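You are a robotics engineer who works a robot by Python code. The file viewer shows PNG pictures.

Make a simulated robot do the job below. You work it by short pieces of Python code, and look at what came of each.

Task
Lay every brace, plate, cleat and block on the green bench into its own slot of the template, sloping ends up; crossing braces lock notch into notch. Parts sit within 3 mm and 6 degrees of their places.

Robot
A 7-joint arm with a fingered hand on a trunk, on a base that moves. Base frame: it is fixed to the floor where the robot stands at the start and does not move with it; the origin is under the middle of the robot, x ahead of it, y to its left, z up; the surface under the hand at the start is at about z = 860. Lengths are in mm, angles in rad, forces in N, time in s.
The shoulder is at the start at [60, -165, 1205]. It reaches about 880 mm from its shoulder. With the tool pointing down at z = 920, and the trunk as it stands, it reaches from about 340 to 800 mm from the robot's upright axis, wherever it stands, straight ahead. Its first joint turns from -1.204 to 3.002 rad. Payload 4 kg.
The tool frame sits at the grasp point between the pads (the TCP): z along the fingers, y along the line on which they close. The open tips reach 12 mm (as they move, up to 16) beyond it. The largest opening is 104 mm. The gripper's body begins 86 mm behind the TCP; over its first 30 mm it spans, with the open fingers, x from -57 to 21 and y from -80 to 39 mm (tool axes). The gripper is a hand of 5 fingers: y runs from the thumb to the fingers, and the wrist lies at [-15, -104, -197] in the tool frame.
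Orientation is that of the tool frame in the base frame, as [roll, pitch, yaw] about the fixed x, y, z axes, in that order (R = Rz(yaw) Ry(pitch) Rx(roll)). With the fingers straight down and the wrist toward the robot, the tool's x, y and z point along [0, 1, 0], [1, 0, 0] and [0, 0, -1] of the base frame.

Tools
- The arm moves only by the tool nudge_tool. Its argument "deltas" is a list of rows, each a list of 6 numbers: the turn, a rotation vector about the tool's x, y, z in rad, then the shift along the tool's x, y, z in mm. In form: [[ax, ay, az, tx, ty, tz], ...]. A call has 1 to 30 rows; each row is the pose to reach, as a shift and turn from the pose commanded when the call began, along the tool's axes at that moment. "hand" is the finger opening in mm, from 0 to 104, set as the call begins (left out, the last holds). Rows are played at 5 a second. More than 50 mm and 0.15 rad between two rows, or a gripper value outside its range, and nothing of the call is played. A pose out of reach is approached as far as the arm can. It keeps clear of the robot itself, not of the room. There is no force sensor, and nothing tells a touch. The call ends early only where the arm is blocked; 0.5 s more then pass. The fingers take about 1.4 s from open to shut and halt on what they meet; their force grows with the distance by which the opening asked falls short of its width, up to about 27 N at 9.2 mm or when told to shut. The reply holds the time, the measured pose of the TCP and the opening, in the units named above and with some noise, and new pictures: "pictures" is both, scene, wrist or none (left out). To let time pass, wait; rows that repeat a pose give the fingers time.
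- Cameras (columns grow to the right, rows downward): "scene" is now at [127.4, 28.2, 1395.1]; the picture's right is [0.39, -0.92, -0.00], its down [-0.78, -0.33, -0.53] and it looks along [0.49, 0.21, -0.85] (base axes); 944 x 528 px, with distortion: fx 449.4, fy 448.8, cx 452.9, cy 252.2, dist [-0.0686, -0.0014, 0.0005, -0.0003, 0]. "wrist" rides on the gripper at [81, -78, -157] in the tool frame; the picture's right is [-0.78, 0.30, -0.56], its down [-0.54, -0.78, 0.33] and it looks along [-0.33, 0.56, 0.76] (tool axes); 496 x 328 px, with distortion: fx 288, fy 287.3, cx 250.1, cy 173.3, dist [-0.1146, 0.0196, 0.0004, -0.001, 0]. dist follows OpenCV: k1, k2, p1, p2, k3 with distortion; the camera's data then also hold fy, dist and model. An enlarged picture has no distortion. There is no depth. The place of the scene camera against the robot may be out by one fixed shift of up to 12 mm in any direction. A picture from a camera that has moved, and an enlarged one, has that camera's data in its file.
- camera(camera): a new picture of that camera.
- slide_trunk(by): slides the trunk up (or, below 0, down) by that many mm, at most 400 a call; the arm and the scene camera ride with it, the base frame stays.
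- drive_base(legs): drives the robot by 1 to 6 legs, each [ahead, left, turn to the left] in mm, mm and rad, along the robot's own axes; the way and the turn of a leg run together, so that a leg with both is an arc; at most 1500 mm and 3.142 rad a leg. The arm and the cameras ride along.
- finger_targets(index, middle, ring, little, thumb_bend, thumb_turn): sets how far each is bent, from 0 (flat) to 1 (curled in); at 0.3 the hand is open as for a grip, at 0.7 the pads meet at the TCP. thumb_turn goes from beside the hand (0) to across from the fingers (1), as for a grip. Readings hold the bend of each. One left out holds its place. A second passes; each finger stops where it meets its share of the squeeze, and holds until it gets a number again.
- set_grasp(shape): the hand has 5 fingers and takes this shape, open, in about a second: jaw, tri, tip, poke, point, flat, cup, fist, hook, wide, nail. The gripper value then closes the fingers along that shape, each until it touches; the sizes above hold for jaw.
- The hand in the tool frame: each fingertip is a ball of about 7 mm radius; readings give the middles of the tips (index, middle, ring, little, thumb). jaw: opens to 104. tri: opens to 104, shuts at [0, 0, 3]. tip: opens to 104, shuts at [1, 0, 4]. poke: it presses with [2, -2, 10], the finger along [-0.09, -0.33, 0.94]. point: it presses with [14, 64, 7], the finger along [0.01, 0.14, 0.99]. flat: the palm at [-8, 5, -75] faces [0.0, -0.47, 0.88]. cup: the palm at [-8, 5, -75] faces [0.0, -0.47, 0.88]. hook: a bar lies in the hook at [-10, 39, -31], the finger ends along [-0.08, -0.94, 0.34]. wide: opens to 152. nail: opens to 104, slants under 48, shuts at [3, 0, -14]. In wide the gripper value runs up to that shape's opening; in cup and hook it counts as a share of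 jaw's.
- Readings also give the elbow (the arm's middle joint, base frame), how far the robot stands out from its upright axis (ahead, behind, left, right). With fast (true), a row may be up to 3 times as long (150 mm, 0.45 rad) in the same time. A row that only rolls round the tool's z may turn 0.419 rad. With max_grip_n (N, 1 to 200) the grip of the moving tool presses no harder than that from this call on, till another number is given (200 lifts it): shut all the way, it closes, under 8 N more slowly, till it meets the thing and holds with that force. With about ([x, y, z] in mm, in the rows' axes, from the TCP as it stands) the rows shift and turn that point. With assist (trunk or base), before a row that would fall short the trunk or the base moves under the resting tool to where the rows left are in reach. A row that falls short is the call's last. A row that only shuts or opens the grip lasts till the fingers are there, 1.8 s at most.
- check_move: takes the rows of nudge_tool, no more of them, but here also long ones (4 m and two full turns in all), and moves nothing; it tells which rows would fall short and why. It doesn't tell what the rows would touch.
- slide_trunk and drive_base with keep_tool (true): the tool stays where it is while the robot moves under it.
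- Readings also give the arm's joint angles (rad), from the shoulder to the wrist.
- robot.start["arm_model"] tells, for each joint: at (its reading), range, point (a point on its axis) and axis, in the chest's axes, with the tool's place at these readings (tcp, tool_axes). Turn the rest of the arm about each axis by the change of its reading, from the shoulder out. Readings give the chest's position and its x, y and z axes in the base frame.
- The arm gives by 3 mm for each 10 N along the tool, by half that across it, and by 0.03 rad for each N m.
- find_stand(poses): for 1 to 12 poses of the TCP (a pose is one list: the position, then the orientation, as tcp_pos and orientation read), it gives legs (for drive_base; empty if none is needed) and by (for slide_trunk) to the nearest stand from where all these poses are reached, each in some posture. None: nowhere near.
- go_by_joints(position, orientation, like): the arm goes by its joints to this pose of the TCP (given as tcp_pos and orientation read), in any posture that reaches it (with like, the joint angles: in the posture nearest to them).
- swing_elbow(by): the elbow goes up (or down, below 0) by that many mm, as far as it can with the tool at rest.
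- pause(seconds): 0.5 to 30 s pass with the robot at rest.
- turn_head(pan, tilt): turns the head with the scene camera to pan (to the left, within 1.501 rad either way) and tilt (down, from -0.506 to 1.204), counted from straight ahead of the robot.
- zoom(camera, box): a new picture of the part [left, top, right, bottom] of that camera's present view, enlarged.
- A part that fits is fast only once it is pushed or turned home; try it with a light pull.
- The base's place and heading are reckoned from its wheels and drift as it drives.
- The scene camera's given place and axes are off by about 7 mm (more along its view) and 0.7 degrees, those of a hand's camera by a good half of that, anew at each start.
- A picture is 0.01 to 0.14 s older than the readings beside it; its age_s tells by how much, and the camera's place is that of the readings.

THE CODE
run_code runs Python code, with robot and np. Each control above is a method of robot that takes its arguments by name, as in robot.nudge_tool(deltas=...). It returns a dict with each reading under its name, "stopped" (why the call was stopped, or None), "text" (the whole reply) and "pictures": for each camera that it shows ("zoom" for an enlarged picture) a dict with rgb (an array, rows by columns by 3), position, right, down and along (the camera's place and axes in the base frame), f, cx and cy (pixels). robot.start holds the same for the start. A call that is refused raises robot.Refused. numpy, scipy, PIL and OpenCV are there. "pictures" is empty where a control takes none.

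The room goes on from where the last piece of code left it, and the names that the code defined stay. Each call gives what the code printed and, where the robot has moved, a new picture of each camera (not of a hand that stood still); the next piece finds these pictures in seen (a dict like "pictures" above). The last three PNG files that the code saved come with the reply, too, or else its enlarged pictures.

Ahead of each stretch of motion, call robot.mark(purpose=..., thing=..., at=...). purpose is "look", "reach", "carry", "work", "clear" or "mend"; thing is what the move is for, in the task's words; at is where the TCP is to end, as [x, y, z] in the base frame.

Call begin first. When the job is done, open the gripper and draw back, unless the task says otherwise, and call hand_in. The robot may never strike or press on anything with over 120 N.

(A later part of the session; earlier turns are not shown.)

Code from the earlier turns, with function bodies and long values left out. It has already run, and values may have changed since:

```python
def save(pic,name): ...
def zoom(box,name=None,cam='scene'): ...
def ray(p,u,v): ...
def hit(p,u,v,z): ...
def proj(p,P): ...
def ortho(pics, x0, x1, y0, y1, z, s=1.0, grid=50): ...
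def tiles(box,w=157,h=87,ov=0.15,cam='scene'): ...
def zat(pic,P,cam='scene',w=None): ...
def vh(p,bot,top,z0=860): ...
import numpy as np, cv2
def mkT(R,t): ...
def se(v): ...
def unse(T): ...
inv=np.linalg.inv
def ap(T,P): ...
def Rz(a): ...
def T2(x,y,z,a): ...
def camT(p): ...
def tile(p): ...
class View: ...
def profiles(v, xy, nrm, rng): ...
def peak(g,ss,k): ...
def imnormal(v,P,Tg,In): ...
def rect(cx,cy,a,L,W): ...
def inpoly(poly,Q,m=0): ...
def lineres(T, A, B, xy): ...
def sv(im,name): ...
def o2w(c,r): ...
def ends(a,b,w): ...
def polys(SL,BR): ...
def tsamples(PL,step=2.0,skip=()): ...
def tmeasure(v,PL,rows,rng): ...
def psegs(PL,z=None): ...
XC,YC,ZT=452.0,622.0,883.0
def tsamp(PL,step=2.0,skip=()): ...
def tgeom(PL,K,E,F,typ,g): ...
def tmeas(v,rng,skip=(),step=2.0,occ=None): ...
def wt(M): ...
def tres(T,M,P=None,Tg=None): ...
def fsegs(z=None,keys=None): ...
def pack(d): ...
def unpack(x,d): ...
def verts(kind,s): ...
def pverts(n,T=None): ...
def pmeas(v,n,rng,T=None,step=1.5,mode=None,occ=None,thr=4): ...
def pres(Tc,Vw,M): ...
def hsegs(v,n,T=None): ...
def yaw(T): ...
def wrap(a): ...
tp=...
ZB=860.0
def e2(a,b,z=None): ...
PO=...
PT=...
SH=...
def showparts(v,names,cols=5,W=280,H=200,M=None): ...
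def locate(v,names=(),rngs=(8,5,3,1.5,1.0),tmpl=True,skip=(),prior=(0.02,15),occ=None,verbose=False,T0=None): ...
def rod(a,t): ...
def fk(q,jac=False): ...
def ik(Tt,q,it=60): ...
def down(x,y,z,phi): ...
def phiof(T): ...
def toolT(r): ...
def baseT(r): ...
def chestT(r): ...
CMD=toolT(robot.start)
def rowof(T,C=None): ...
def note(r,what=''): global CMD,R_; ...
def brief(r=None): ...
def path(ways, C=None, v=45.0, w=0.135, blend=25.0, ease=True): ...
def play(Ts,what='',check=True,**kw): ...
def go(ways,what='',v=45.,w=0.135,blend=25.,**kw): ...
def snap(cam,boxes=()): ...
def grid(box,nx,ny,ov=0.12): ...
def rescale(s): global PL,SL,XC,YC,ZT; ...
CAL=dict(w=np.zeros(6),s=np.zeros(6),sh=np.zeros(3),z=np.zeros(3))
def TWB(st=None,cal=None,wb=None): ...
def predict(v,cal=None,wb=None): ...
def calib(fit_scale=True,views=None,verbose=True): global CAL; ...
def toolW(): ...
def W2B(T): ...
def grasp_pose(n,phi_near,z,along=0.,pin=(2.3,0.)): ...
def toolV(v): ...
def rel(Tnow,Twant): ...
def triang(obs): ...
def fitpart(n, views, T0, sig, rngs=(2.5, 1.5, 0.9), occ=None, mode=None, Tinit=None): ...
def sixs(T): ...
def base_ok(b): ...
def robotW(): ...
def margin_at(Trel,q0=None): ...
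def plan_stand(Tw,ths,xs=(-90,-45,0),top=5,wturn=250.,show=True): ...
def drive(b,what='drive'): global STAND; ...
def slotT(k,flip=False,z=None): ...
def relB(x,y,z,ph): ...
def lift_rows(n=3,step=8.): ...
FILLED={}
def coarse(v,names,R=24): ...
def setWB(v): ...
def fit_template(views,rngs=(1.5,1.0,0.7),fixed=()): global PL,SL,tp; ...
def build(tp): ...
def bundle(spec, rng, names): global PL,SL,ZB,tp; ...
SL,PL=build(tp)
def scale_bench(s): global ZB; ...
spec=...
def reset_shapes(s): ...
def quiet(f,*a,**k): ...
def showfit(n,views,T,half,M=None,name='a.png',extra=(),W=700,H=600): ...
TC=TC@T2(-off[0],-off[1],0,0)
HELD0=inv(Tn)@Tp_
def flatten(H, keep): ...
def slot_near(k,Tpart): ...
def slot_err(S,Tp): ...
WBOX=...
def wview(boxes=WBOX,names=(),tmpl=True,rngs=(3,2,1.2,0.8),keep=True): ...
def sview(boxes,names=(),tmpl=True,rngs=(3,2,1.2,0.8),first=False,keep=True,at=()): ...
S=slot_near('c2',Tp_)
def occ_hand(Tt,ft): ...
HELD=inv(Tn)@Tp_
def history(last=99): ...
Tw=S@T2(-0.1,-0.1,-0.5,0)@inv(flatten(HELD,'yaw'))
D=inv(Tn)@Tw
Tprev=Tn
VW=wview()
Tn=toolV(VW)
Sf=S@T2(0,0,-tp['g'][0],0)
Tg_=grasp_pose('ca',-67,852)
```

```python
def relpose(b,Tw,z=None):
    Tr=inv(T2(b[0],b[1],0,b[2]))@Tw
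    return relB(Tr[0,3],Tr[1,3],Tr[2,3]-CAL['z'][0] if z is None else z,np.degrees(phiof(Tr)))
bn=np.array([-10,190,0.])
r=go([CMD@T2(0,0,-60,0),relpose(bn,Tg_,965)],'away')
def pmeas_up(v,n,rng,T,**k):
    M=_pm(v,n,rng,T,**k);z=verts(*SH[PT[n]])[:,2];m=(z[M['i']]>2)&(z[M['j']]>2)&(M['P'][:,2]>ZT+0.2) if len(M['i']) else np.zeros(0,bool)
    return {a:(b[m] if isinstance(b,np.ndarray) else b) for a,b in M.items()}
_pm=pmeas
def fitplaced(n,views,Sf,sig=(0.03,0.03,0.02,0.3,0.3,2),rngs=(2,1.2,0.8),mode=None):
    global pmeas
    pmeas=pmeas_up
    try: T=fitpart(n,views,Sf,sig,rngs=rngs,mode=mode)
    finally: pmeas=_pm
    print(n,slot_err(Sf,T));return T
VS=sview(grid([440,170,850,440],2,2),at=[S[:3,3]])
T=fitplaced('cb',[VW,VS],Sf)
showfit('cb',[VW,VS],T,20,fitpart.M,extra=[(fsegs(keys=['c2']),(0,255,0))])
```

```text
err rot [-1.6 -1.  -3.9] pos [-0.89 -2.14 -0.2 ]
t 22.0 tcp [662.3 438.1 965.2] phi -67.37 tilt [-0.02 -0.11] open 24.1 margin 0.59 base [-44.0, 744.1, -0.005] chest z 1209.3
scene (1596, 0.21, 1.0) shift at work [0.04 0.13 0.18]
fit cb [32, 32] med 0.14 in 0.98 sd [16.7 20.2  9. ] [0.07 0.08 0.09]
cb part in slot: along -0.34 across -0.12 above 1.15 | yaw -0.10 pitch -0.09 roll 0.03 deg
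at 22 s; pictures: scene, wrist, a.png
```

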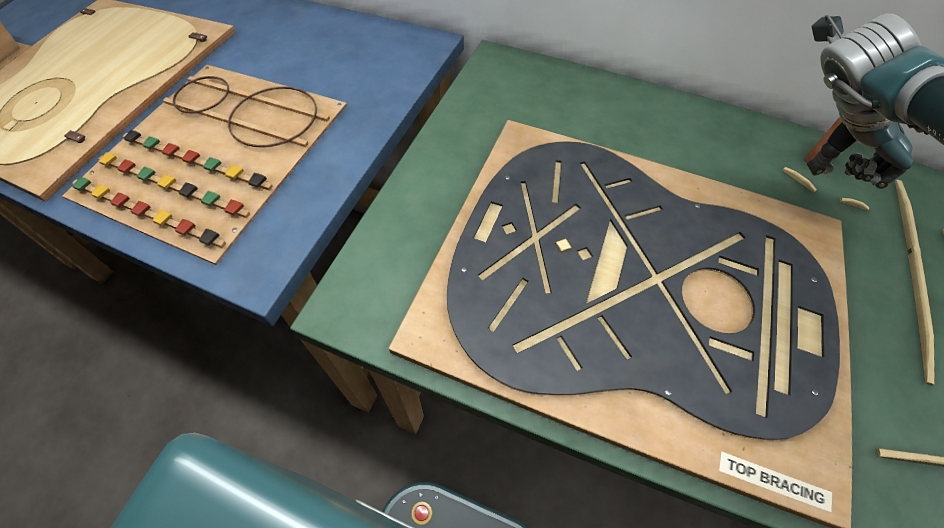

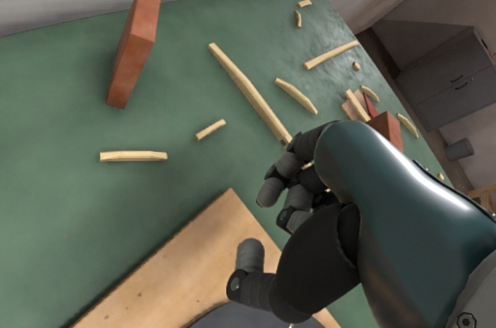

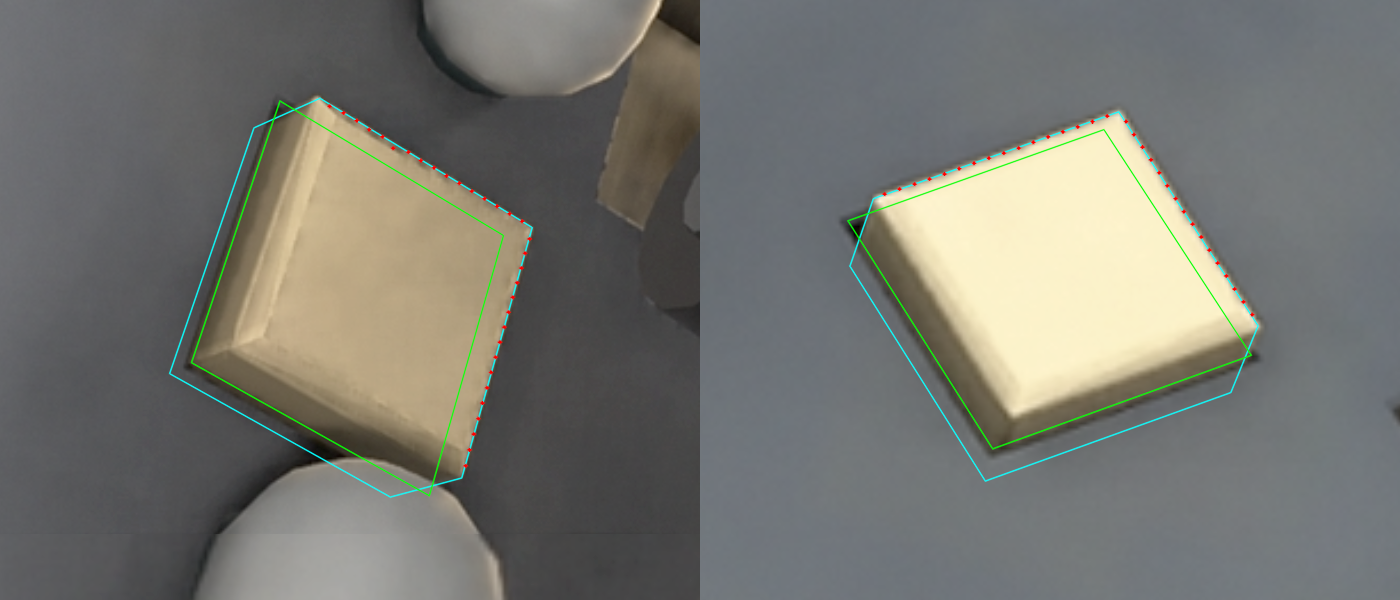

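```python
lib=r'''
BENCH=[n for n in PO if n!='cb']
def bench(ex=()): return [n for n in BENCH if n not in ex and n not in ('pop','br')]
def scene_boxes(names=(),tmpl=True,nmax=5,w=236,h=131):
    # greedy cover of the features seen by the scene camera
    v=snap('scene');v.T=predict(v);P=[]
    if tmpl:
        K,E,F=tsamp(PL,8,FILLED)
        if len(K): P+=list(tgeom(PL,K,E,F,None,tp['g'])[0])
    for n in names:
        L=SH[PT[n]][1][0];P+=list(ap(PO[n],[[x,0,3] for x in np.linspace(-L/2,L/2,int(L/8)+4)]))
    P=ap(v.G@inv(v.T),np.array(P));P=P[ap(inv(v.G),P)[:,2]>100];xy=v.n(P,v.G)[0];P=P[(abs(xy)<[1.25,.7]).all(1)];u=proj(v.full,P);u=u[(u>4).all(1)&(u<[940,524]).all(1)];out=[]
    while len(u)>6 and len(out)<nmax:
        c=[(((u>=[l+8,t+6])&(u<=[l+w-8,t+h-6])).all(1).sum(),l,t) for l in np.linspace(0,944-w,25) for t in np.linspace(0,528-h,20)]
        k,l,t=max(c);out.append([int(l),int(t),int(l+w),int(t+h)]);u=u[~((u>=[l+8,t+6])&(u<=[l+w-8,t+h-6])).all(1)]
    return out
def arrive(ex=(),at=(),nmax=4):
    return sview(scene_boxes(bench(ex),nmax=nmax),bench(ex),first=True,at=at)
def zr(x): return [float(round(a,1)) for a in x]
'''
open('lib13.py','w').write(lib);exec(lib)
robot.mark(purpose='reach',thing='cleat',at=zr(W2B(Tg_)[:3,3]))
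drive(bn)
VS=arrive();print(robotW())
VW=wview(WBOX[:4],bench(),tmpl=False);Tn=toolV(VW)
```

```text
t 26.4 tcp [ 691.6 -108.4  964.6] phi -67.48 tilt [ 0.03 -0.21] open 24.1 margin 0.59 base [-19.5, 198.1, -0.005] chest z 1208.2
want [-10. 190.   0.] odo [-16.28 195.43  -0.  ]
coarse [ 4. -3.  3.] 25137
scene (2887, 0.21, 0.96) shift at work [-0.3  -0.49  0.04]
[-11.99 190.37  -0.  ]
wrist (321, 0.21, 0.97) vs predicted [ 3.4 -1.8  1.2] [ 0.5  -1.18 -1.92]
at 26 s; pictures: scene, wrist, 256_zoom.png, 257_zoom.png, 258_zoom.png
```

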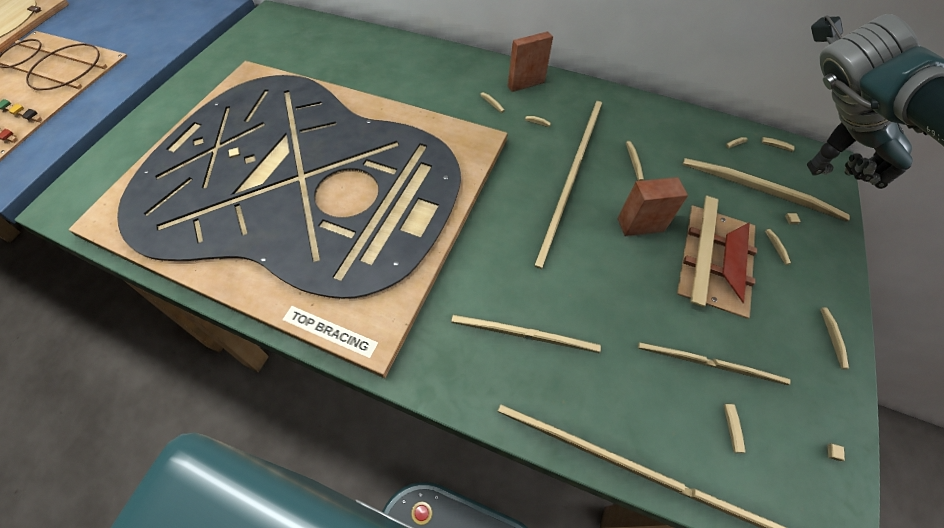

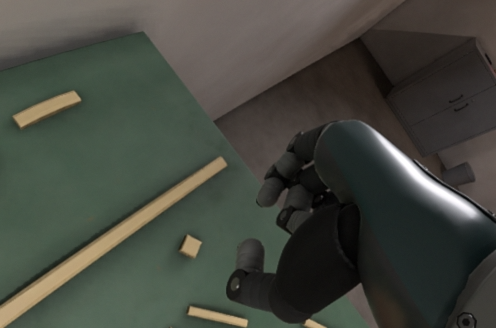

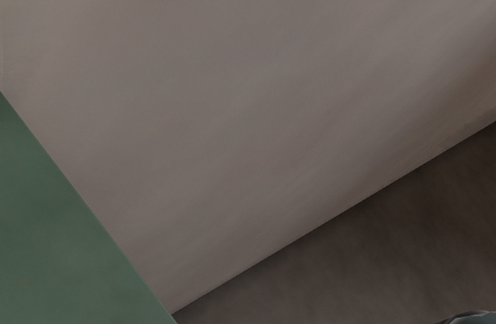

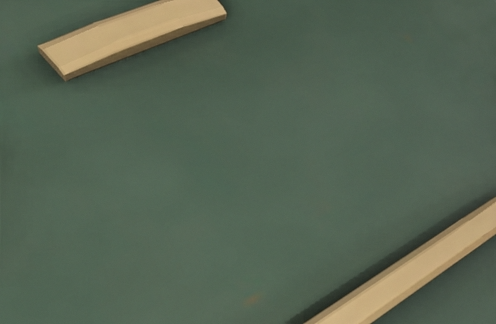

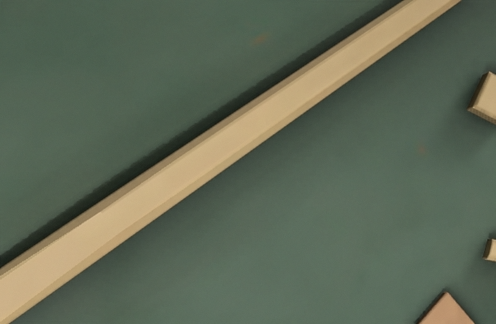

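```python
VW.add(zoom([140,210,240,276],cam='wrist'));VW.add(zoom([150,130,340,255],cam='wrist'));VW.add(zoom([150,203,340,328],cam='wrist'))
for b in [[660,185,817,272],[660,250,817,337],[690,120,870,220],[760,280,917,367]]: VS.add(zoom(b))
nb=[n for n in PO if n!='cb'];f_=lambda ns:[n for n in ns if n!='cb']
spec2=[(v,t_,f_(ns)) for v,t_,ns in spec]+[(VS,True,nb),(VW,False,['tr','sha','ca','f1b'])]
for rng in (2.5,1.2,0.8): bundle(spec2,rng,nb)
for k in SH: print(k,SH[k][1])
print(PO['pop'][2,3]-ZB,ZT-ZB,tp['g'])
s=calib()
sv(np.vstack([showparts(VS,['pop','br','tr','ca','sha']),showparts(VW,['tr','sha','ca','f1b'])]),'a.png')
```

```text
2.5 10768 0.219 0.956 ZB 858.2225650538527 [{'XL': 105, 'XU': 167, 'xl': 99, 'xu': 85, 'tr': 189, 'f1a': 42, 'f1b': 52, 'f2a': 36, 'f2b': 36, 'sha': 54, 'shb': 52, 'la': 54, 'lb': 74, 'ca': 24, 'cc': 25, 'neck': 117, 'tail': 125, 'pop': 138, 'br': 103}, {'tr': 193, 'sha': 44, 'ca': 19, 'f1b': 43}]
1.2 10821 0.21 0.966 ZB 858.1810240605121 [{'XL': 103, 'XU': 167, 'xl': 94, 'xu': 87, 'tr': 189, 'f1a': 42, 'f1b': 53, 'f2a': 36, 'f2b': 36, 'sha': 54, 'shb': 52, 'la': 54, 'lb': 74, 'ca': 24, 'cc': 22, 'neck': 117, 'tail': 126, 'pop': 138, 'br': 103}, {'tr': 195, 'sha': 53, 'ca': 23, 'f1b': 43}]
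0.8 10739 0.208 0.98 ZB 858.1785532947107 [{'XL': 103, 'XU': 167, 'xl': 95, 'xu': 84, 'tr': 187, 'f1a': 42, 'f1b': 53, 'f2a': 36, 'f2b': 36, 'sha': 54, 'shb': 52, 'la': 55, 'lb': 75, 'ca': 24, 'cc': 22, 'neck': 117, 'tail': 126, 'pop': 125, 'br': 85}, {'tr': 150, 'sha': 56, 'ca': 23, 'f1b': 43}]
XL [389.52   8.42  14.82   4.87  70.14   1.79   3.07]
XU [389.42  11.11  14.88   4.76  70.03   2.14   3.15]
xl [194.61   6.18  11.96   5.85  58.28   1.49   1.09]
xu [194.76   9.39  11.89   5.05  58.93   1.89   2.46]
tr [275.7   13.02  15.9    4.61  69.83   2.54   3.44]
f1 [61.89  7.06 10.05  4.93 18.63  1.44  2.27]
f2 [45.96  6.87 10.04  5.06 13.87  1.33  1.8 ]
sh [55.81 12.07  7.19  4.5  16.66  1.28  1.34]
l [87.67  8.05 11.98  4.87 26.41  1.46  2.56]
c [15.82 15.94  7.06]
neck [64.   33.8  85.92]
tail [71.48 18.76 97.64]
pop [199.45  18.89   0.5 ]
br [75.35 38.21 32.03 -1.27]
16.845374480434316 25.094470456409795 [5.1  0.65 0.6 ]
scale 1.0
w [1.6 3.  2.8] [-0.8  -1.24  1.21]
s [ 5.3  0.7 -1.2] [-1.03 -1.02 -7.85]
sh [-1.8   1.34  6.03] z [-2.45 -0.01 -0.37]
scene 4 0 [ 0.2 -0.1  0.5] [ 0.06 -0.01  0.01]
wrist 6 0 [ 1.7 -0.9  0.2] [ 0.31 -1.21 -0.66]
scene 7 1 [ 0.2 -0.2 -0.2] [ 0.   -0.12  0.03]
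wrist 7 1 [-1.  -1.  -0.2] [0.05 0.24 0.25]
wrist 4 0 [ 0.7  0.6 -2.7] [-0.16  0.11  0.56]
wrist 5 0 [0.3 1.6 1.1] [0.26 0.4  0.  ]
wrist 8 1 [ 1.9 -0.7  1.1] [-0.39  0.23 -0.44]
scene 8 1 [-0.3  0.2 -0.3] [ 0.13 -0.09 -0.2 ]
wrist 9 1 [-1.1  0.3  0.1] [0.27 0.04 0.25]
wrist 10 1 [-1.  -0.2 -0.1] [0.18 0.05 0.19]
wrist 11 1 [ 0.6 -1.   0. ] [-0.34 -0.24 -0.32]
scene 12 1 [-0.1 -0.  -0.2] [ 0.06 -0.1  -0.11]
scene 13 2 [ 0.1  0.  -0.1] [-0.17  0.51  0.09]
wrist 13 2 [-0.  -0.8  0.4] [ 0.17 -0.51 -1.29]
at 26 s; pictures: a.png
```

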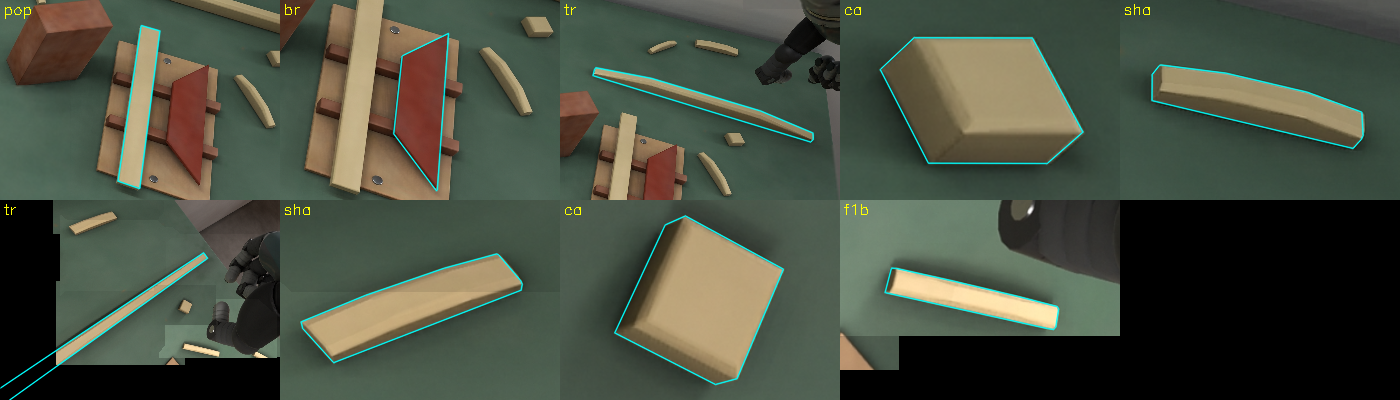

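```python
lib=r'''
def blank(): sv(np.zeros((8,8,3),np.uint8),'a.png')
def wboxes(names=(),tmpl=False,nmax=4,w=165,h=109):
    v=snap('wrist');v.T=predict(v);P=[]
    if tmpl:
        K,E,F=tsamp(PL,6,FILLED)
        if len(K): P+=list(tgeom(PL,K,E,F,None,tp['g'])[0])
    for n in names:
        L=SH[PT[n]][1][0];P+=list(ap(PO[n],[[x,0,3] for x in np.linspace(-L/2,L/2,int(L/8)+5)]))
    P=ap(v.G@inv(v.T),np.array(P));P=P[ap(inv(v.G),P)[:,2]>50];xy,d=v.n(P,v.G);m=(abs(xy)<[1.0,.7]).all(1);P=P[m];d=d[m];u=proj(v.full,P)
    m=(u>3).all(1)&(u<[493,325]).all(1)&~((u[:,0]>290)&(u[:,1]>122));u=u[m];wg=1/d[m];out=[]
    while len(u)>2 and len(out)<nmax:
        c=[((((u>=[l+5,t+4])&(u<=[l+w-5,t+h-4])).all(1)*wg).sum(),l,t) for l in np.linspace(0,496-w,20) for t in np.linspace(0,328-h,16)]
        k,l,t=max(c);out.append([int(l),int(t),int(l+w),int(t+h)]);m=~((u>=[l+5,t+4])&(u<=[l+w-5,t+h-4])).all(1);u=u[m];wg=wg[m]
    return out
TIPBOX=[195,180,305,253]
def descend(n,Tg,vias=(),v=45.):
    global VW,Tn
    go([rel(Tn,T) for T in list(vias)+[Tg@T2(0,0,-30,0),Tg]],'down '+n,v=v,blend=15)
    VW=wview(wboxes(bench(),nmax=3)+[TIPBOX],bench(),tmpl=False);Tn=toolV(VW)
    print('tool vs target',sixs(inv(Tg)@Tn),'tips',R_['fingertips'][0],R_['fingertips'][4])
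def shut(n,D=None,N=5,mode=None):
    global VW,Tn,HELD0,HELD
    play([CMD@(np.eye(4) if D is None else D)],'shut '+n,hand=0,max_grip_n=N)
    VW=wview(wboxes(bench(),nmax=3)+[TIPBOX],bench([n]),tmpl=False,keep=False);Tn=toolV(VW)
    T=fitpart(n,[VW],PO[n],[0.02,0.01,0.1,3,3,0.2],occ=occ_hand(Tn,R_['fingertips']),rngs=(4,2.5,1.5,0.9),mode=mode);HELD=HELD0=inv(Tn)@T
    print('moved',sixs(inv(PO[n])@T));print('held',heldstr(HELD),'tips',R_['fingertips'][0],R_['fingertips'][4])
    showfit(n,[VW],T,max(22,min(60,SH[PT[n]][1][0]*0.6)),fitpart.M,W=600,H=450)
def heldstr(H):
    ex=H[:3,0]*np.sign(H[0,0]) if abs(H[0,0])>.5 else H[:3,1]*np.sign(H[0,1]);ez=H[:3,2]
    return 'pos %s yaw %.2f pitch %.2f roll %.2f'%(H[:3,3],np.degrees(np.arctan2(ex[1],ex[0])),np.degrees(np.arcsin(ez[0])),np.degrees(np.arcsin(ez[1])))
'''
open('lib14.py','w').write(lib);exec(lib)
SH['pop'][1]=np.array([199.5,19,4.]);SH['br'][1]=np.array([74,37,32,3.]);SH['xl'][1]=np.array([194.7,6.8,12,5,58.5,1.4,2.4])
for n in('pop','br'): PO[n][2,3]=ZB+13
Tn=toolV(VW);Tg_=grasp_pose('ca',-67,ZB-7.0,pin=(2.3,-0.5))
descend('ca',Tg_)
showfit('ca',[VW],PO['ca'],30,W=600,H=450)
```

```text
err rot [-2.5 -2.2  0.4] pos [-1.17 -1.23 -0.37]
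t 28.2 tcp [ 688.8 -111.6  854.8] phi -67.48 tilt [ 0.03 -0.21] open 24.1 margin 0.61 base [-19.4, 197.9, -0.005] chest z 1208.2
wrist (202, 0.29, 0.98) vs predicted [ 3.  -0.3  0.5] [-0.62 -1.29  0.79]
tool vs target rot(deg) [-0.07 -0.1   0.  ] pos [ 0.04 -0.57 -1.38] tips [1.9, 19.3, -13.8] [2.5, -20.2, -14.8]
at 28 s; pictures: scene, wrist, a.png
```

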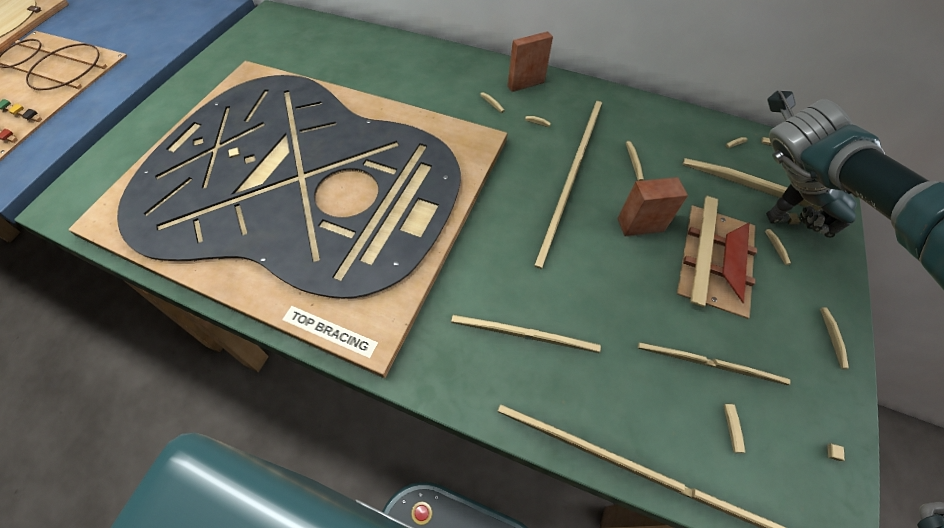

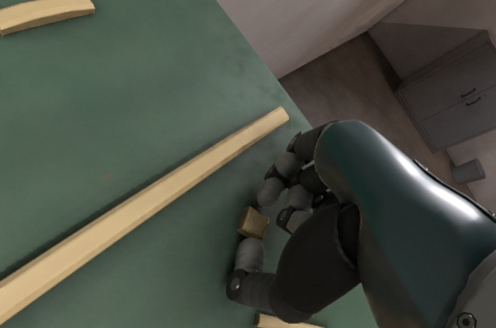

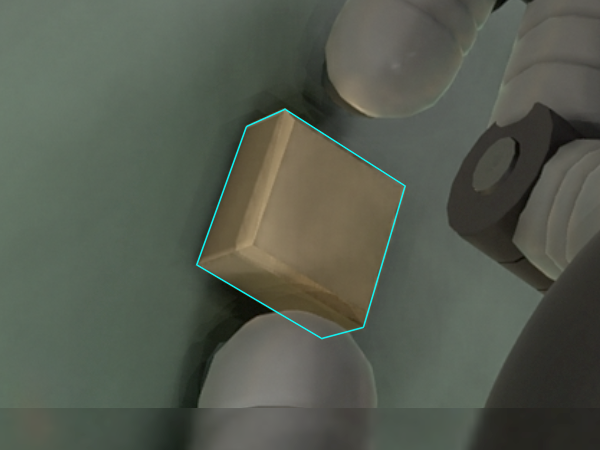

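```python
lib=r'''
def lift(n,b,Tw,z=965,up=50,thing=None,nl=3):
    global VW,Tn
    L_=lift_rows(nl);play(L_+path([L_[-1]@T2(0,0,-up,0),relpose(b,Tw,z)],C=L_[-1]),'lift '+n)
    if n in BENCH: BENCH.remove(n)
    v=snap('wrist',[TIPBOX]);v.T=predict(v);T=toolV(v)
    Tp=fitpart(n,[v],T@HELD,[0.02,0.05,0.03,1,1,0.3],occ=occ_hand(T,R_['fingertips']));print('held',heldstr(inv(T)@Tp))
    showfit(n,[v],Tp,max(22,min(60,SH[PT[n]][1][0]*0.6)),fitpart.M,W=600,H=450,name='b.png')
    return len(fitpart.M[0]['i'])
def place_pose(k,H,phi,z=0,keep='yaw',flip=None):
    S=slotT(k,z=ZT);per=np.pi/2 if k[0]=='c' else np.pi
    T=S@inv(flatten(H,'yaw'));m=np.round(wrap(np.radians(phi)-phiof(T))/per) if flip is None else flip
    S=S@T2(0,0,0,m*per);return S,S@T2(0,0,z,0)@inv(flatten(H,keep))
def measure_held(n,S,sig=(0.02,0.04,0.03,0.7,0.7,0.5),scene=True,first=False,ends=(0,),mode=None,rngs=(2.5,1.5,0.9),show=True,name='a.png'):
    global VW,VS,Tn,HELD,TP
    vs=[]
    if scene:
        Tp=predict(snap('wrist'))@inv(TC)@HELD
        VS=sview(scene_boxes(bench(),nmax=3),bench(),first=first,at=[ap(Tp,[x,0,3]) for x in ends]);vs=[VS]
    VW=wview(wboxes(bench(),True,nmax=4)+[TIPBOX]+XBOX,bench());Tn=toolV(VW);vs=[VW]+vs
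    TP=fitpart(n,vs,Tn@HELD,sig,occ=occ_hand(Tn,R_['fingertips']),mode=mode,rngs=rngs);HELD=inv(Tn)@TP
    print('held',heldstr(HELD));print(slot_err(S,TP))
    if show: showfit(n,vs,TP,max(22,SH[PT[n]][1][0]*0.62),fitpart.M,extra=[(fsegs(),(0,255,0))],W=620,H=450,name=name)
XBOX=[]
'''
open('lib15.py','w').write(lib);exec(lib)
shut('ca',T2(0,0.4,1.3,0))
S,Tw=place_pose('c1',HELD,-45);bn=np.array([-45,690,0.])
robot.mark(purpose='carry',thing='cleat',at=zr(W2B(Tw)[:3,3]))
k=lift('ca',bn,Tw)
if k>10 and R_['opening']>6:
    drive(bn);measure_held('ca',S,first=True,name='c.png')
```

```text
err rot [-0. -0. -0.] pos [-0.44  0.39 -1.4 ]
t 28.9 tcp [ 688.7 -112.5  854.9] phi -67.48 tilt [ 0.03 -0.21] open 16.2 margin 0.61 base [-19.4, 197.9, -0.005] chest z 1208.2
wrist (175, 0.18, 0.96) vs predicted [ 2.  -1.3 -0.4] [ 0.61  0.12 -0.99]
fit ca [37] med 0.53 in 1.00 sd [17.5  9.7 12.3] [0.12 0.17 0.19]
moved rot(deg) [-0.03  0.09  0.64] pos [-0.05 -1.69  0.08]
held pos [ 2.27  0.99 -6.79] yaw -0.66 pitch -0.07 roll 0.05 tips [2.9, 14.2, -13.5] [1.7, -14.7, -14.8]
err rot [0.6 7.  0.9] pos [ 0.86  1.13 -0.9 ]
t 32.9 tcp [482.7 236.2 965.9] phi -46.00 tilt [0.26 0.3 ] open 11.2 margin 0.23 base [-19.4, 197.9, -0.005] chest z 1207.2
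fit ca [33] med 0.26 in 1.00 sd [18.3 42.5 12.8] [0.21 0.24 0.28]
held pos [ 3.    0.04 -6.79] yaw 0.05 pitch 1.37 roll -0.25
t 36.1 tcp [454.1 730.3 963.9] phi -46.11 tilt [0.18 0.3 ] open 11.1 margin 0.23 base [-50.6, 698.6, -0.006] chest z 1207.2
want [-45. 690.   0.] odo [-45.53 691.19  -0.  ]
coarse [0. 1. 0.] 15630
scene (1489, 0.27, 0.96) shift at work [-0.98  0.55 -0.05]
wrist (1306, 0.42, 0.92) vs predicted [-0.4  1.1 -1.4] [ 0.74  0.64 -0.2 ]
fit ca [25, 31] med 0.20 in 1.00 sd [13.8 26.5 10.5] [0.09 0.22 0.07]
held pos [ 2.97  0.1  -6.68] yaw -0.92 pitch -0.04 roll 0.06
part in slot: along 0.91 across -2.65 above 84.29 | yaw 0.13 pitch -0.39 roll 0.14 deg
at 36 s; pictures: scene, wrist, a.png, b.png, c.png
```

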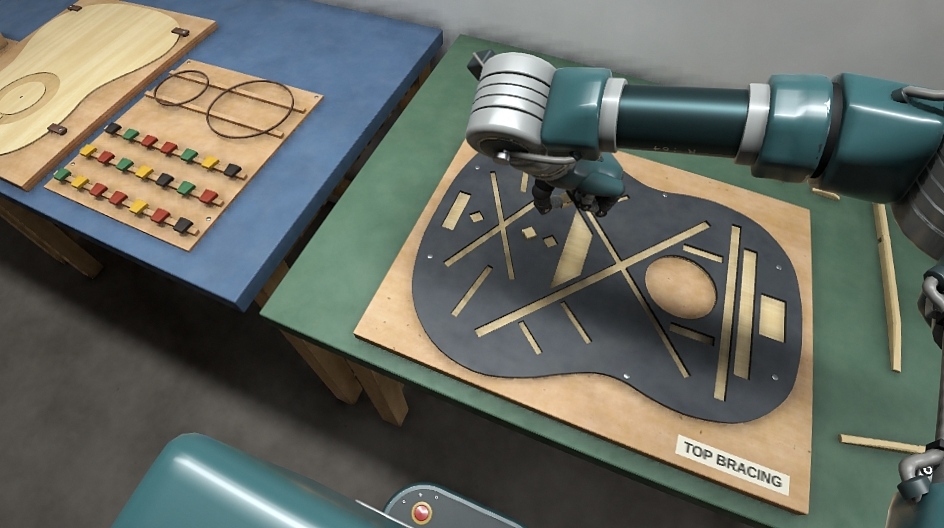

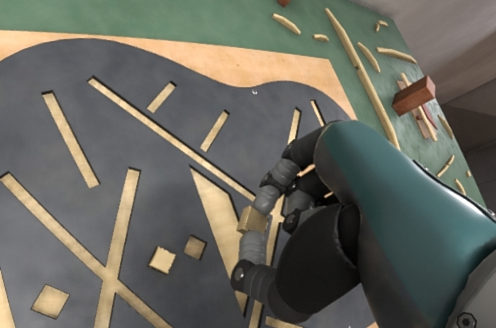

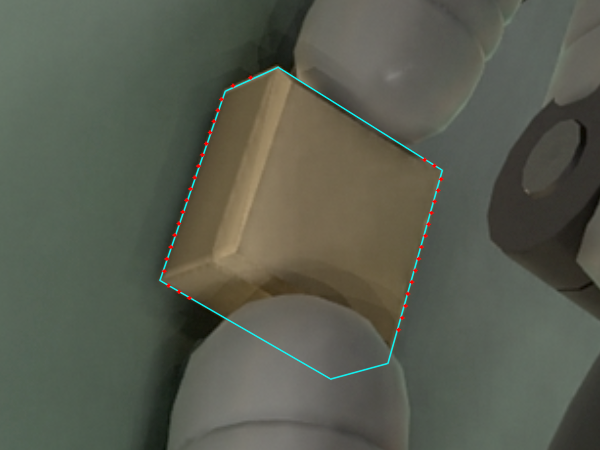

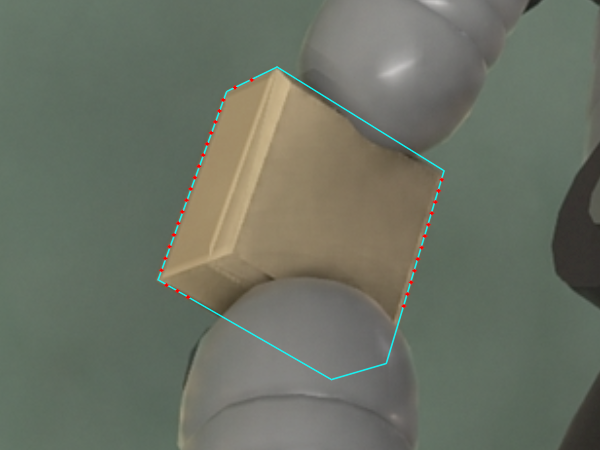

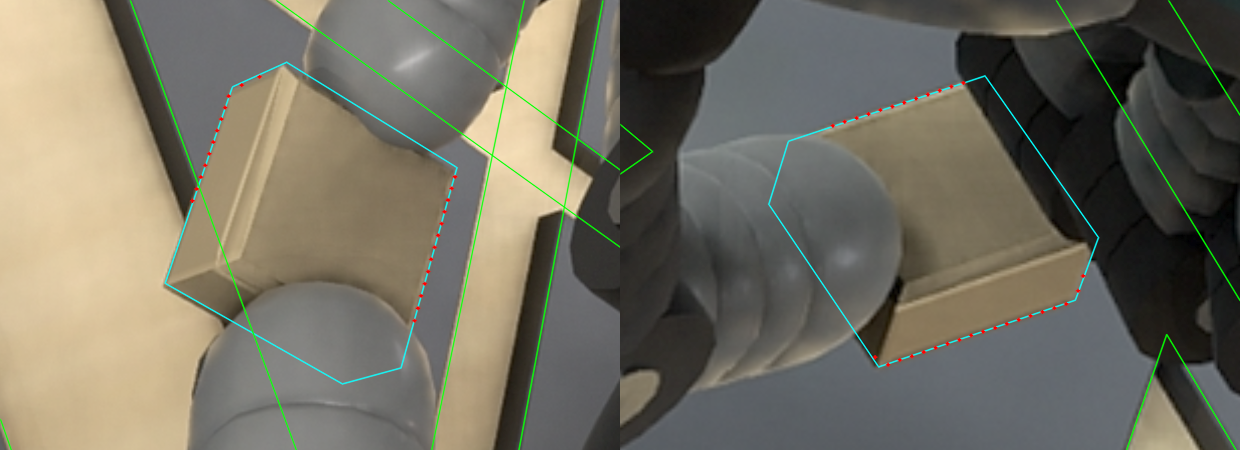

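```python
lib=r'''
TRACK=[]
def wonly(n,S,fit=True,sig=(0.01,0.02,0.02,.3,.3,.15),show=False,mode=None,rngs=(1.2,0.7)):
    global VW,Tn,TP,HELD
    VW=wview(wboxes(bench(),True,nmax=4)+[TIPBOX]+XBOX,bench());Tn=toolV(VW);TP=Tn@HELD;print('rigid:',slot_err(S,TP))
    if fit:
        TP=fitpart(n,[VW],TP,sig,occ=occ_hand(Tn,R_['fingertips']),rngs=rngs,mode=mode);print('seen: ',slot_err(S,TP))
    if show: showfit(n,[VW],TP,max(22,min(70,SH[PT[n]][1][0]*0.62)),fitpart.M if fit else None,extra=[(fsegs(),(0,255,0))],W=700,H=500)
def toslot(n,S,z,keep='yaw',v=45.,via=None,dxy=(0,0),**kw):
    Tw=S@T2(dxy[0],dxy[1],z,0)@inv(flatten(HELD,keep));q0=np.array(R_['joint angles']);T0=Tn.copy()
    ways=([rel(Tn,Tw@T2(0,0,-via,0))] if via else [])+[rel(Tn,Tw)]
    go(ways,'slot '+n,v=v,blend=min(15,(via or 0)*0.6));wonly(n,S,**kw);e=unse(inv(Tw)@Tn)
    TRACK.append((n,z,e,np.array(R_['joint angles'])-q0));print('track err',(e[:3]*1000).round(1),e[3:],'dq',((np.array(R_['joint angles'])-q0)*1000).round())
'''
open('lib16.py','w').write(lib);exec(lib)
toslot('ca',S,9,via=25,fit=False)
toslot('ca',S,0.2,v=5,via=3,show=True)
```

```text
err rot [ 1.4  6.  -2.2] pos [-0.37 -1.71 -0.87]
t 37.7 tcp [450.1 732.5 889.5] phi -46.11 tilt [0.18 0.3 ] open 11.1 margin 0.31 base [-50.7, 699.1, -0.006] chest z 1207.9
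wrist (1171, 0.48, 0.89) vs predicted [ 1.6 -2.4  2.8] [-0.62 -0.64  0.06]
rigid: part in slot: along 0.18 across 0.63 above 9.60 | yaw 0.12 pitch -0.31 roll 0.21 deg
track err [ 2.6  4.6 -2.2] [ 0.2  -0.64 -0.59] dq [-120.  -34. -101.  -48. -113.  -82.   60.]
err rot [-0.6 -8.4 -3.2] pos [-0.55  1.13  1.21]
t 38.8 tcp [450.8 730.7 878.9] phi -46.05 tilt [-0.23 -0.34] open 11.1 margin 0.31 base [-50.7, 699.0, -0.006] chest z 1208.0
wrist (1149, 0.47, 0.89) vs predicted [ 2.2 -0.6 -0.5] [0.89 0.08 0.21]
rigid: part in slot: along 0.08 across 0.37 above 0.67 | yaw 0.13 pitch 0.34 roll 0.03 deg
fit ca [34] med 0.72 in 0.59 sd [ 9.7 18.8 13.2] [0.11 0.15 0.14]
seen:  part in slot: along 0.14 across 0.73 above 0.64 | yaw -0.35 pitch 0.66 roll -0.15 deg
track err [-0.6 -6.7 -2.3] [ 0.02 -0.36 -0.49] dq [-14. -10. -12. -20.  -6.  -5.  -6.]
at 39 s; pictures: scene, wrist, a.png
```

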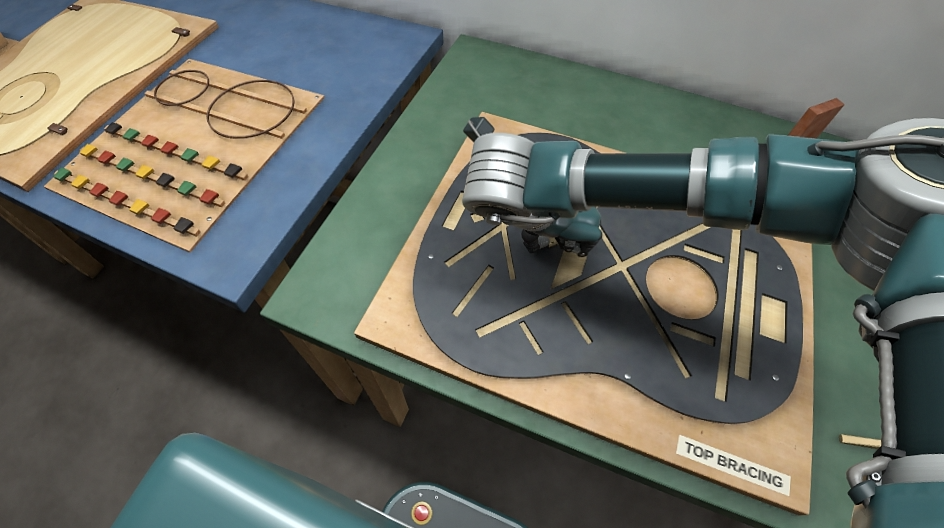

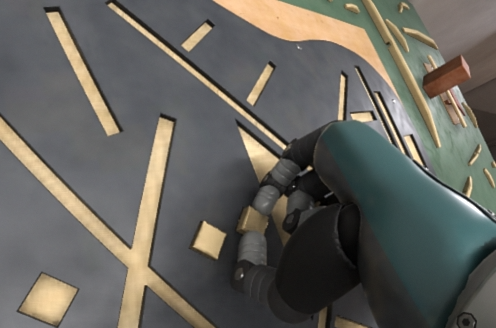

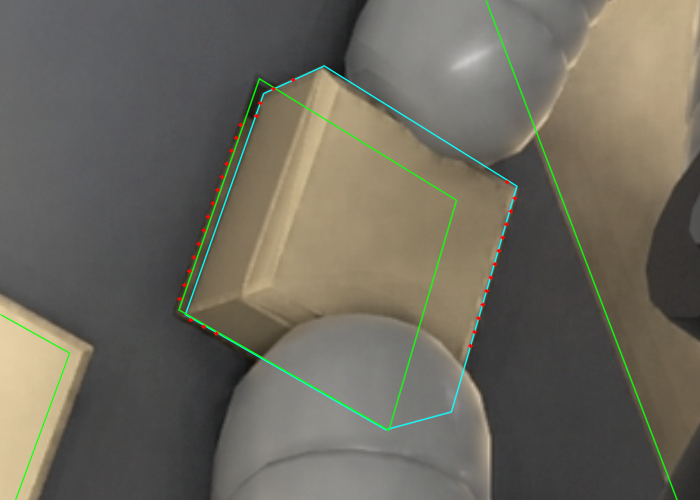

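```python
lib=r'''
def shift(n,S,al,ac,dz,dyaw=0.,**kw):
    # small shift of the part in slot axes
    global Tn
    Tp=Tn@HELD;D=S@T2(al,ac,dz,np.radians(dyaw))@inv(S);T0=Tn.copy()
    play([rel(Tn,D@Tn)],'shift '+n);wonly(n,S,**kw)
def release(n,k,S,op,thing):
    global VW,Tn,Sf
    robot.mark(purpose='clear',thing=thing,at=zr(CMD[:3,3]+[0,0,85]))
    play([CMD],'open '+n,hand=op);FILLED[k]=n;Sf=S@T2(0,0,-tp['g'][0],0);PO[n]=Sf
    VW=wview(wboxes(bench(),True,nmax=3)+[TIPBOX]+XBOX,bench());Tn=toolV(VW)
    T=fitplaced(n,[VW],Sf@T2(0,0,1,0),rngs=(3,2,1),sig=(0.03,0.03,0.01,0.25,0.25,2))
    showfit(n,[VW],T,max(22,min(70,SH[PT[n]][1][0]*0.62)),fitpart.M,extra=[(fsegs(),(0,255,0))],W=600,H=450,name='b.png');return T
'''
open('lib17.py','w').write(lib);exec(lib)
shift('ca',S,-0.1,-0.6,-1.2,fit=False)
d=unse(inv(S)@TP)
if abs(d[3])<0.7 and abs(d[4])<0.7: release('ca','c1',S,24,'cleat')
```

```text
err rot [-0.  2.  0.] pos [ 1.09  0.09 -1.41]
t 39.1 tcp [452.  730.9 879.1] phi -46.05 tilt [-0.14 -0.26] open 11.3 margin 0.32 base [-50.7, 699.0, -0.006] chest z 1208.0
wrist (1145, 0.45, 0.9) vs predicted [ 0.3 -2.1  1.2] [-0.1  -0.31 -0.85]
rigid: part in slot: along 0.34 across -0.57 above 0.03 | yaw 0.16 pitch 0.30 roll 0.02 deg
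err rot [ 0. -2. -0.] pos [-0.48  0.93  0.3 ]
t 40.6 tcp [452.3 729.9 878.8] phi -46.05 tilt [-0.23 -0.34] open 27.2 margin 0.32 base [-50.7, 699.0, -0.006] chest z 1207.9
wrist (1138, 0.46, 0.89) vs predicted [ 0.7  0.  -0.3] [ 0.88  0.41 -0.82]
fit ca [32] med 0.14 in 1.00 sd [20.9 21.4  8.5] [0.19 0.18 0.31]
ca part in slot: along 0.03 across -0.04 above 0.07 | yaw 0.15 pitch 0.43 roll 0.50 deg
at 41 s; pictures: scene, wrist, b.png
```

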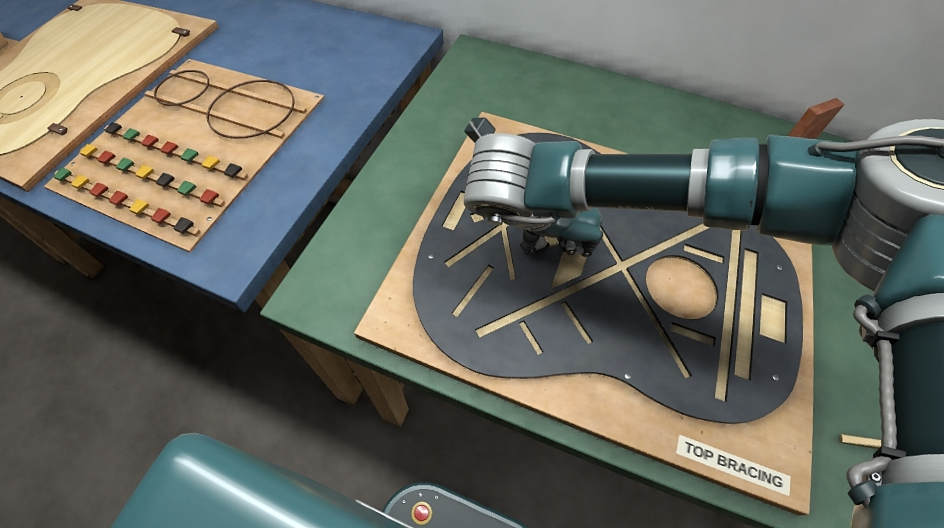

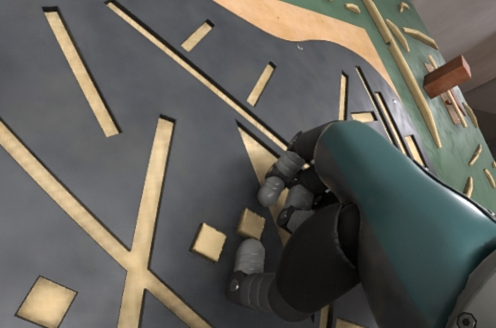

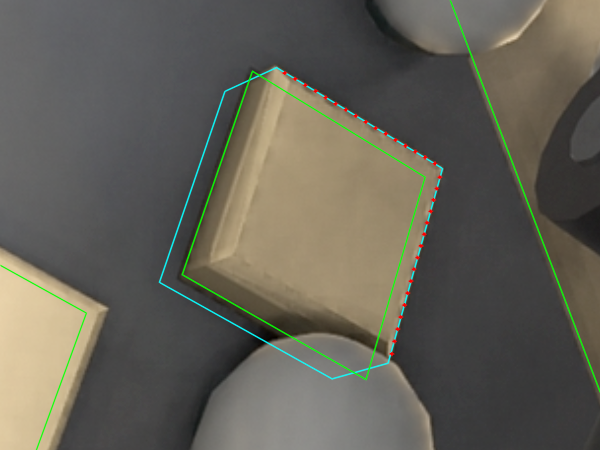

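```python
VWp=VW
Tg_=grasp_pose('cc',-85,ZB-7.0,pin=(2.3,-0.5));o=plan_stand(Tg_,[0],xs=(-135,-90,-45))
Tg2=grasp_pose('cc',5,ZB-7.0,pin=(2.3,-0.5));o=plan_stand(Tg2,[0],xs=(-180,-135,-90,-45))
T=fitplaced('cb',[VW],PO['cb']@T2(0,0,1,0),sig=(0.03,0.03,0.01,0.25,0.25,2))
showfit('cb',[VW],T,30,fitpart.M,extra=[(fsegs(),(0,255,0))],W=800,H=500)
```

```text
658 [-135.    146.29] 0 [ 482.88 -320.    -85.64] 0.36
759 [-135.     86.29] 0 [ 482.88 -260.    -85.64] 0.34
765 [-90.   146.29] 0 [ 437.88 -320.    -85.64] 0.31
803 [-135.     26.29] 0 [ 482.88 -200.    -85.64] 0.35
830 [-135.    -33.71] 0 [ 482.88 -140.    -85.64] 0.36
550 [-90.   144.71] 0 [ 440.81 -320.      4.36] 0.42
555 [-135.    144.71] 0 [ 485.81 -320.      4.36] 0.52
564 [-180.    144.71] 0 [ 530.81 -320.      4.36] 0.62
622 [-180.     84.71] 0 [ 530.81 -260.      4.36] 0.47
655 [-135.     84.71] 0 [ 485.81 -260.      4.36] 0.38
fit cb [34] med 0.13 in 0.97 sd [24.5 23.6  8.2] [0.2  0.18 0.43]
cb part in slot: along -0.05 across 0.02 above 0.67 | yaw -0.16 pitch -0.13 roll -0.74 deg
at 41 s; pictures: a.png
```

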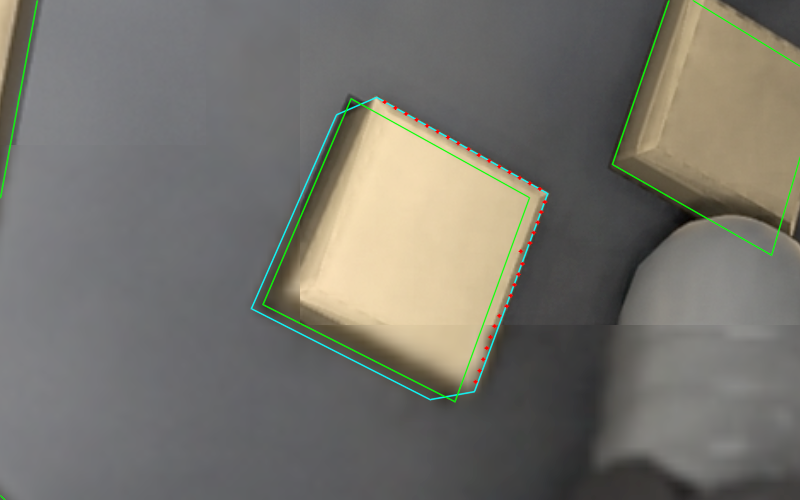

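```python
def away(b,Tg,z=965,up=60,**kw): return go([CMD@T2(0,0,-up,0),relpose(b,Tg,z)],'away',**kw)
Tg_=Tg2;bn=np.array([-90,145,0.])
away(bn,Tg_)
VS=sview(scene_boxes(bench(),nmax=3),bench(),at=[PO['ca'][:3,3]+[0,15,0]])
Ta=fitplaced('ca',[VWp,VS],PO['ca']@T2(0,0,.5,0));Ma=fitpart.M;Tb=fitplaced('cb',[VWp,VS],PO['cb']@T2(0,0,.5,0))
sv(VS.crop(PO['ca'][:3,3]+[0,15,3],45,900,450,segs=[(hsegs(VS,'ca',PO['ca'])+hsegs(VS,'cb',PO['cb']),(0,255,255))]),'b.png')
robot.mark(purpose='reach',thing='cleat',at=zr(W2B(Tg_)[:3,3]))
drive(bn);VS=arrive()
VW=wview(wboxes(bench(),nmax=4),bench(),tmpl=False);Tn=toolV(VW)
descend('cc',Tg_)
showfit('cc',[VW],PO['cc'],30,W=600,H=450)
```

```text
err rot [-5.6  6.   6.8] pos [ 1.6  -2.38  2.2 ]
t 43.3 tcp [385.7 377.5 962.8] phi 3.62 tilt [0.3  0.36] open 24.8 margin 0.27 base [-50.7, 699.0, -0.006] chest z 1207.6
scene (1962, 0.3, 0.97) shift at work [ 0.01 -0.    0.1 ]
fit ca [32, 32] med 0.08 in 1.00 sd [16.7 20.2  9.1] [0.07 0.08 0.09]
ca part in slot: along 0.07 across -0.03 above 0.63 | yaw 0.44 pitch 0.21 roll 0.13 deg
fit cb [33, 32] med 0.14 in 1.00 sd [19.4 23.   9.8] [0.08 0.1  0.11]
cb part in slot: along -0.36 across -0.19 above 0.51 | yaw -0.34 pitch -0.03 roll -0.14 deg
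t 47.6 tcp [ 338.3 -170.9  963.1] phi 3.28 tilt [0.2  0.13] open 24.8 margin 0.27 base [-98.4, 147.5, -0.009] chest z 1208.1
want [-90. 145.   0.] odo [-90.23 140.61  -0.  ]
coarse [0. 1. 0.] 23771
scene (2808, 0.19, 0.97) shift at work [-0.32 -0.8  -0.07]
wrist (397, 0.32, 0.98) vs predicted [-2.4 -1.7  1.3] [ 0.   -0.5   1.13]
err rot [-1.1  2.5  2. ] pos [-0.05 -0.87  0.54]
t 49.4 tcp [ 340.5 -174.   854.4] phi 3.74 tilt [-0.06  0.34] open 24.8 margin 0.32 base [-98.4, 147.4, -0.009] chest z 1208.0
wrist (219, 0.39, 0.94) vs predicted [-1.2 -3.5  1.6] [ 0.86 -0.17  1.6 ]
tool vs target rot(deg) [-0.01  0.01  0.16] pos [ 0.39  1.17 -0.89] tips [3.1, 20.7, -14.3] [1.7, -20.3, -14.8]
at 49 s; pictures: scene, wrist, b.png, a.png
```

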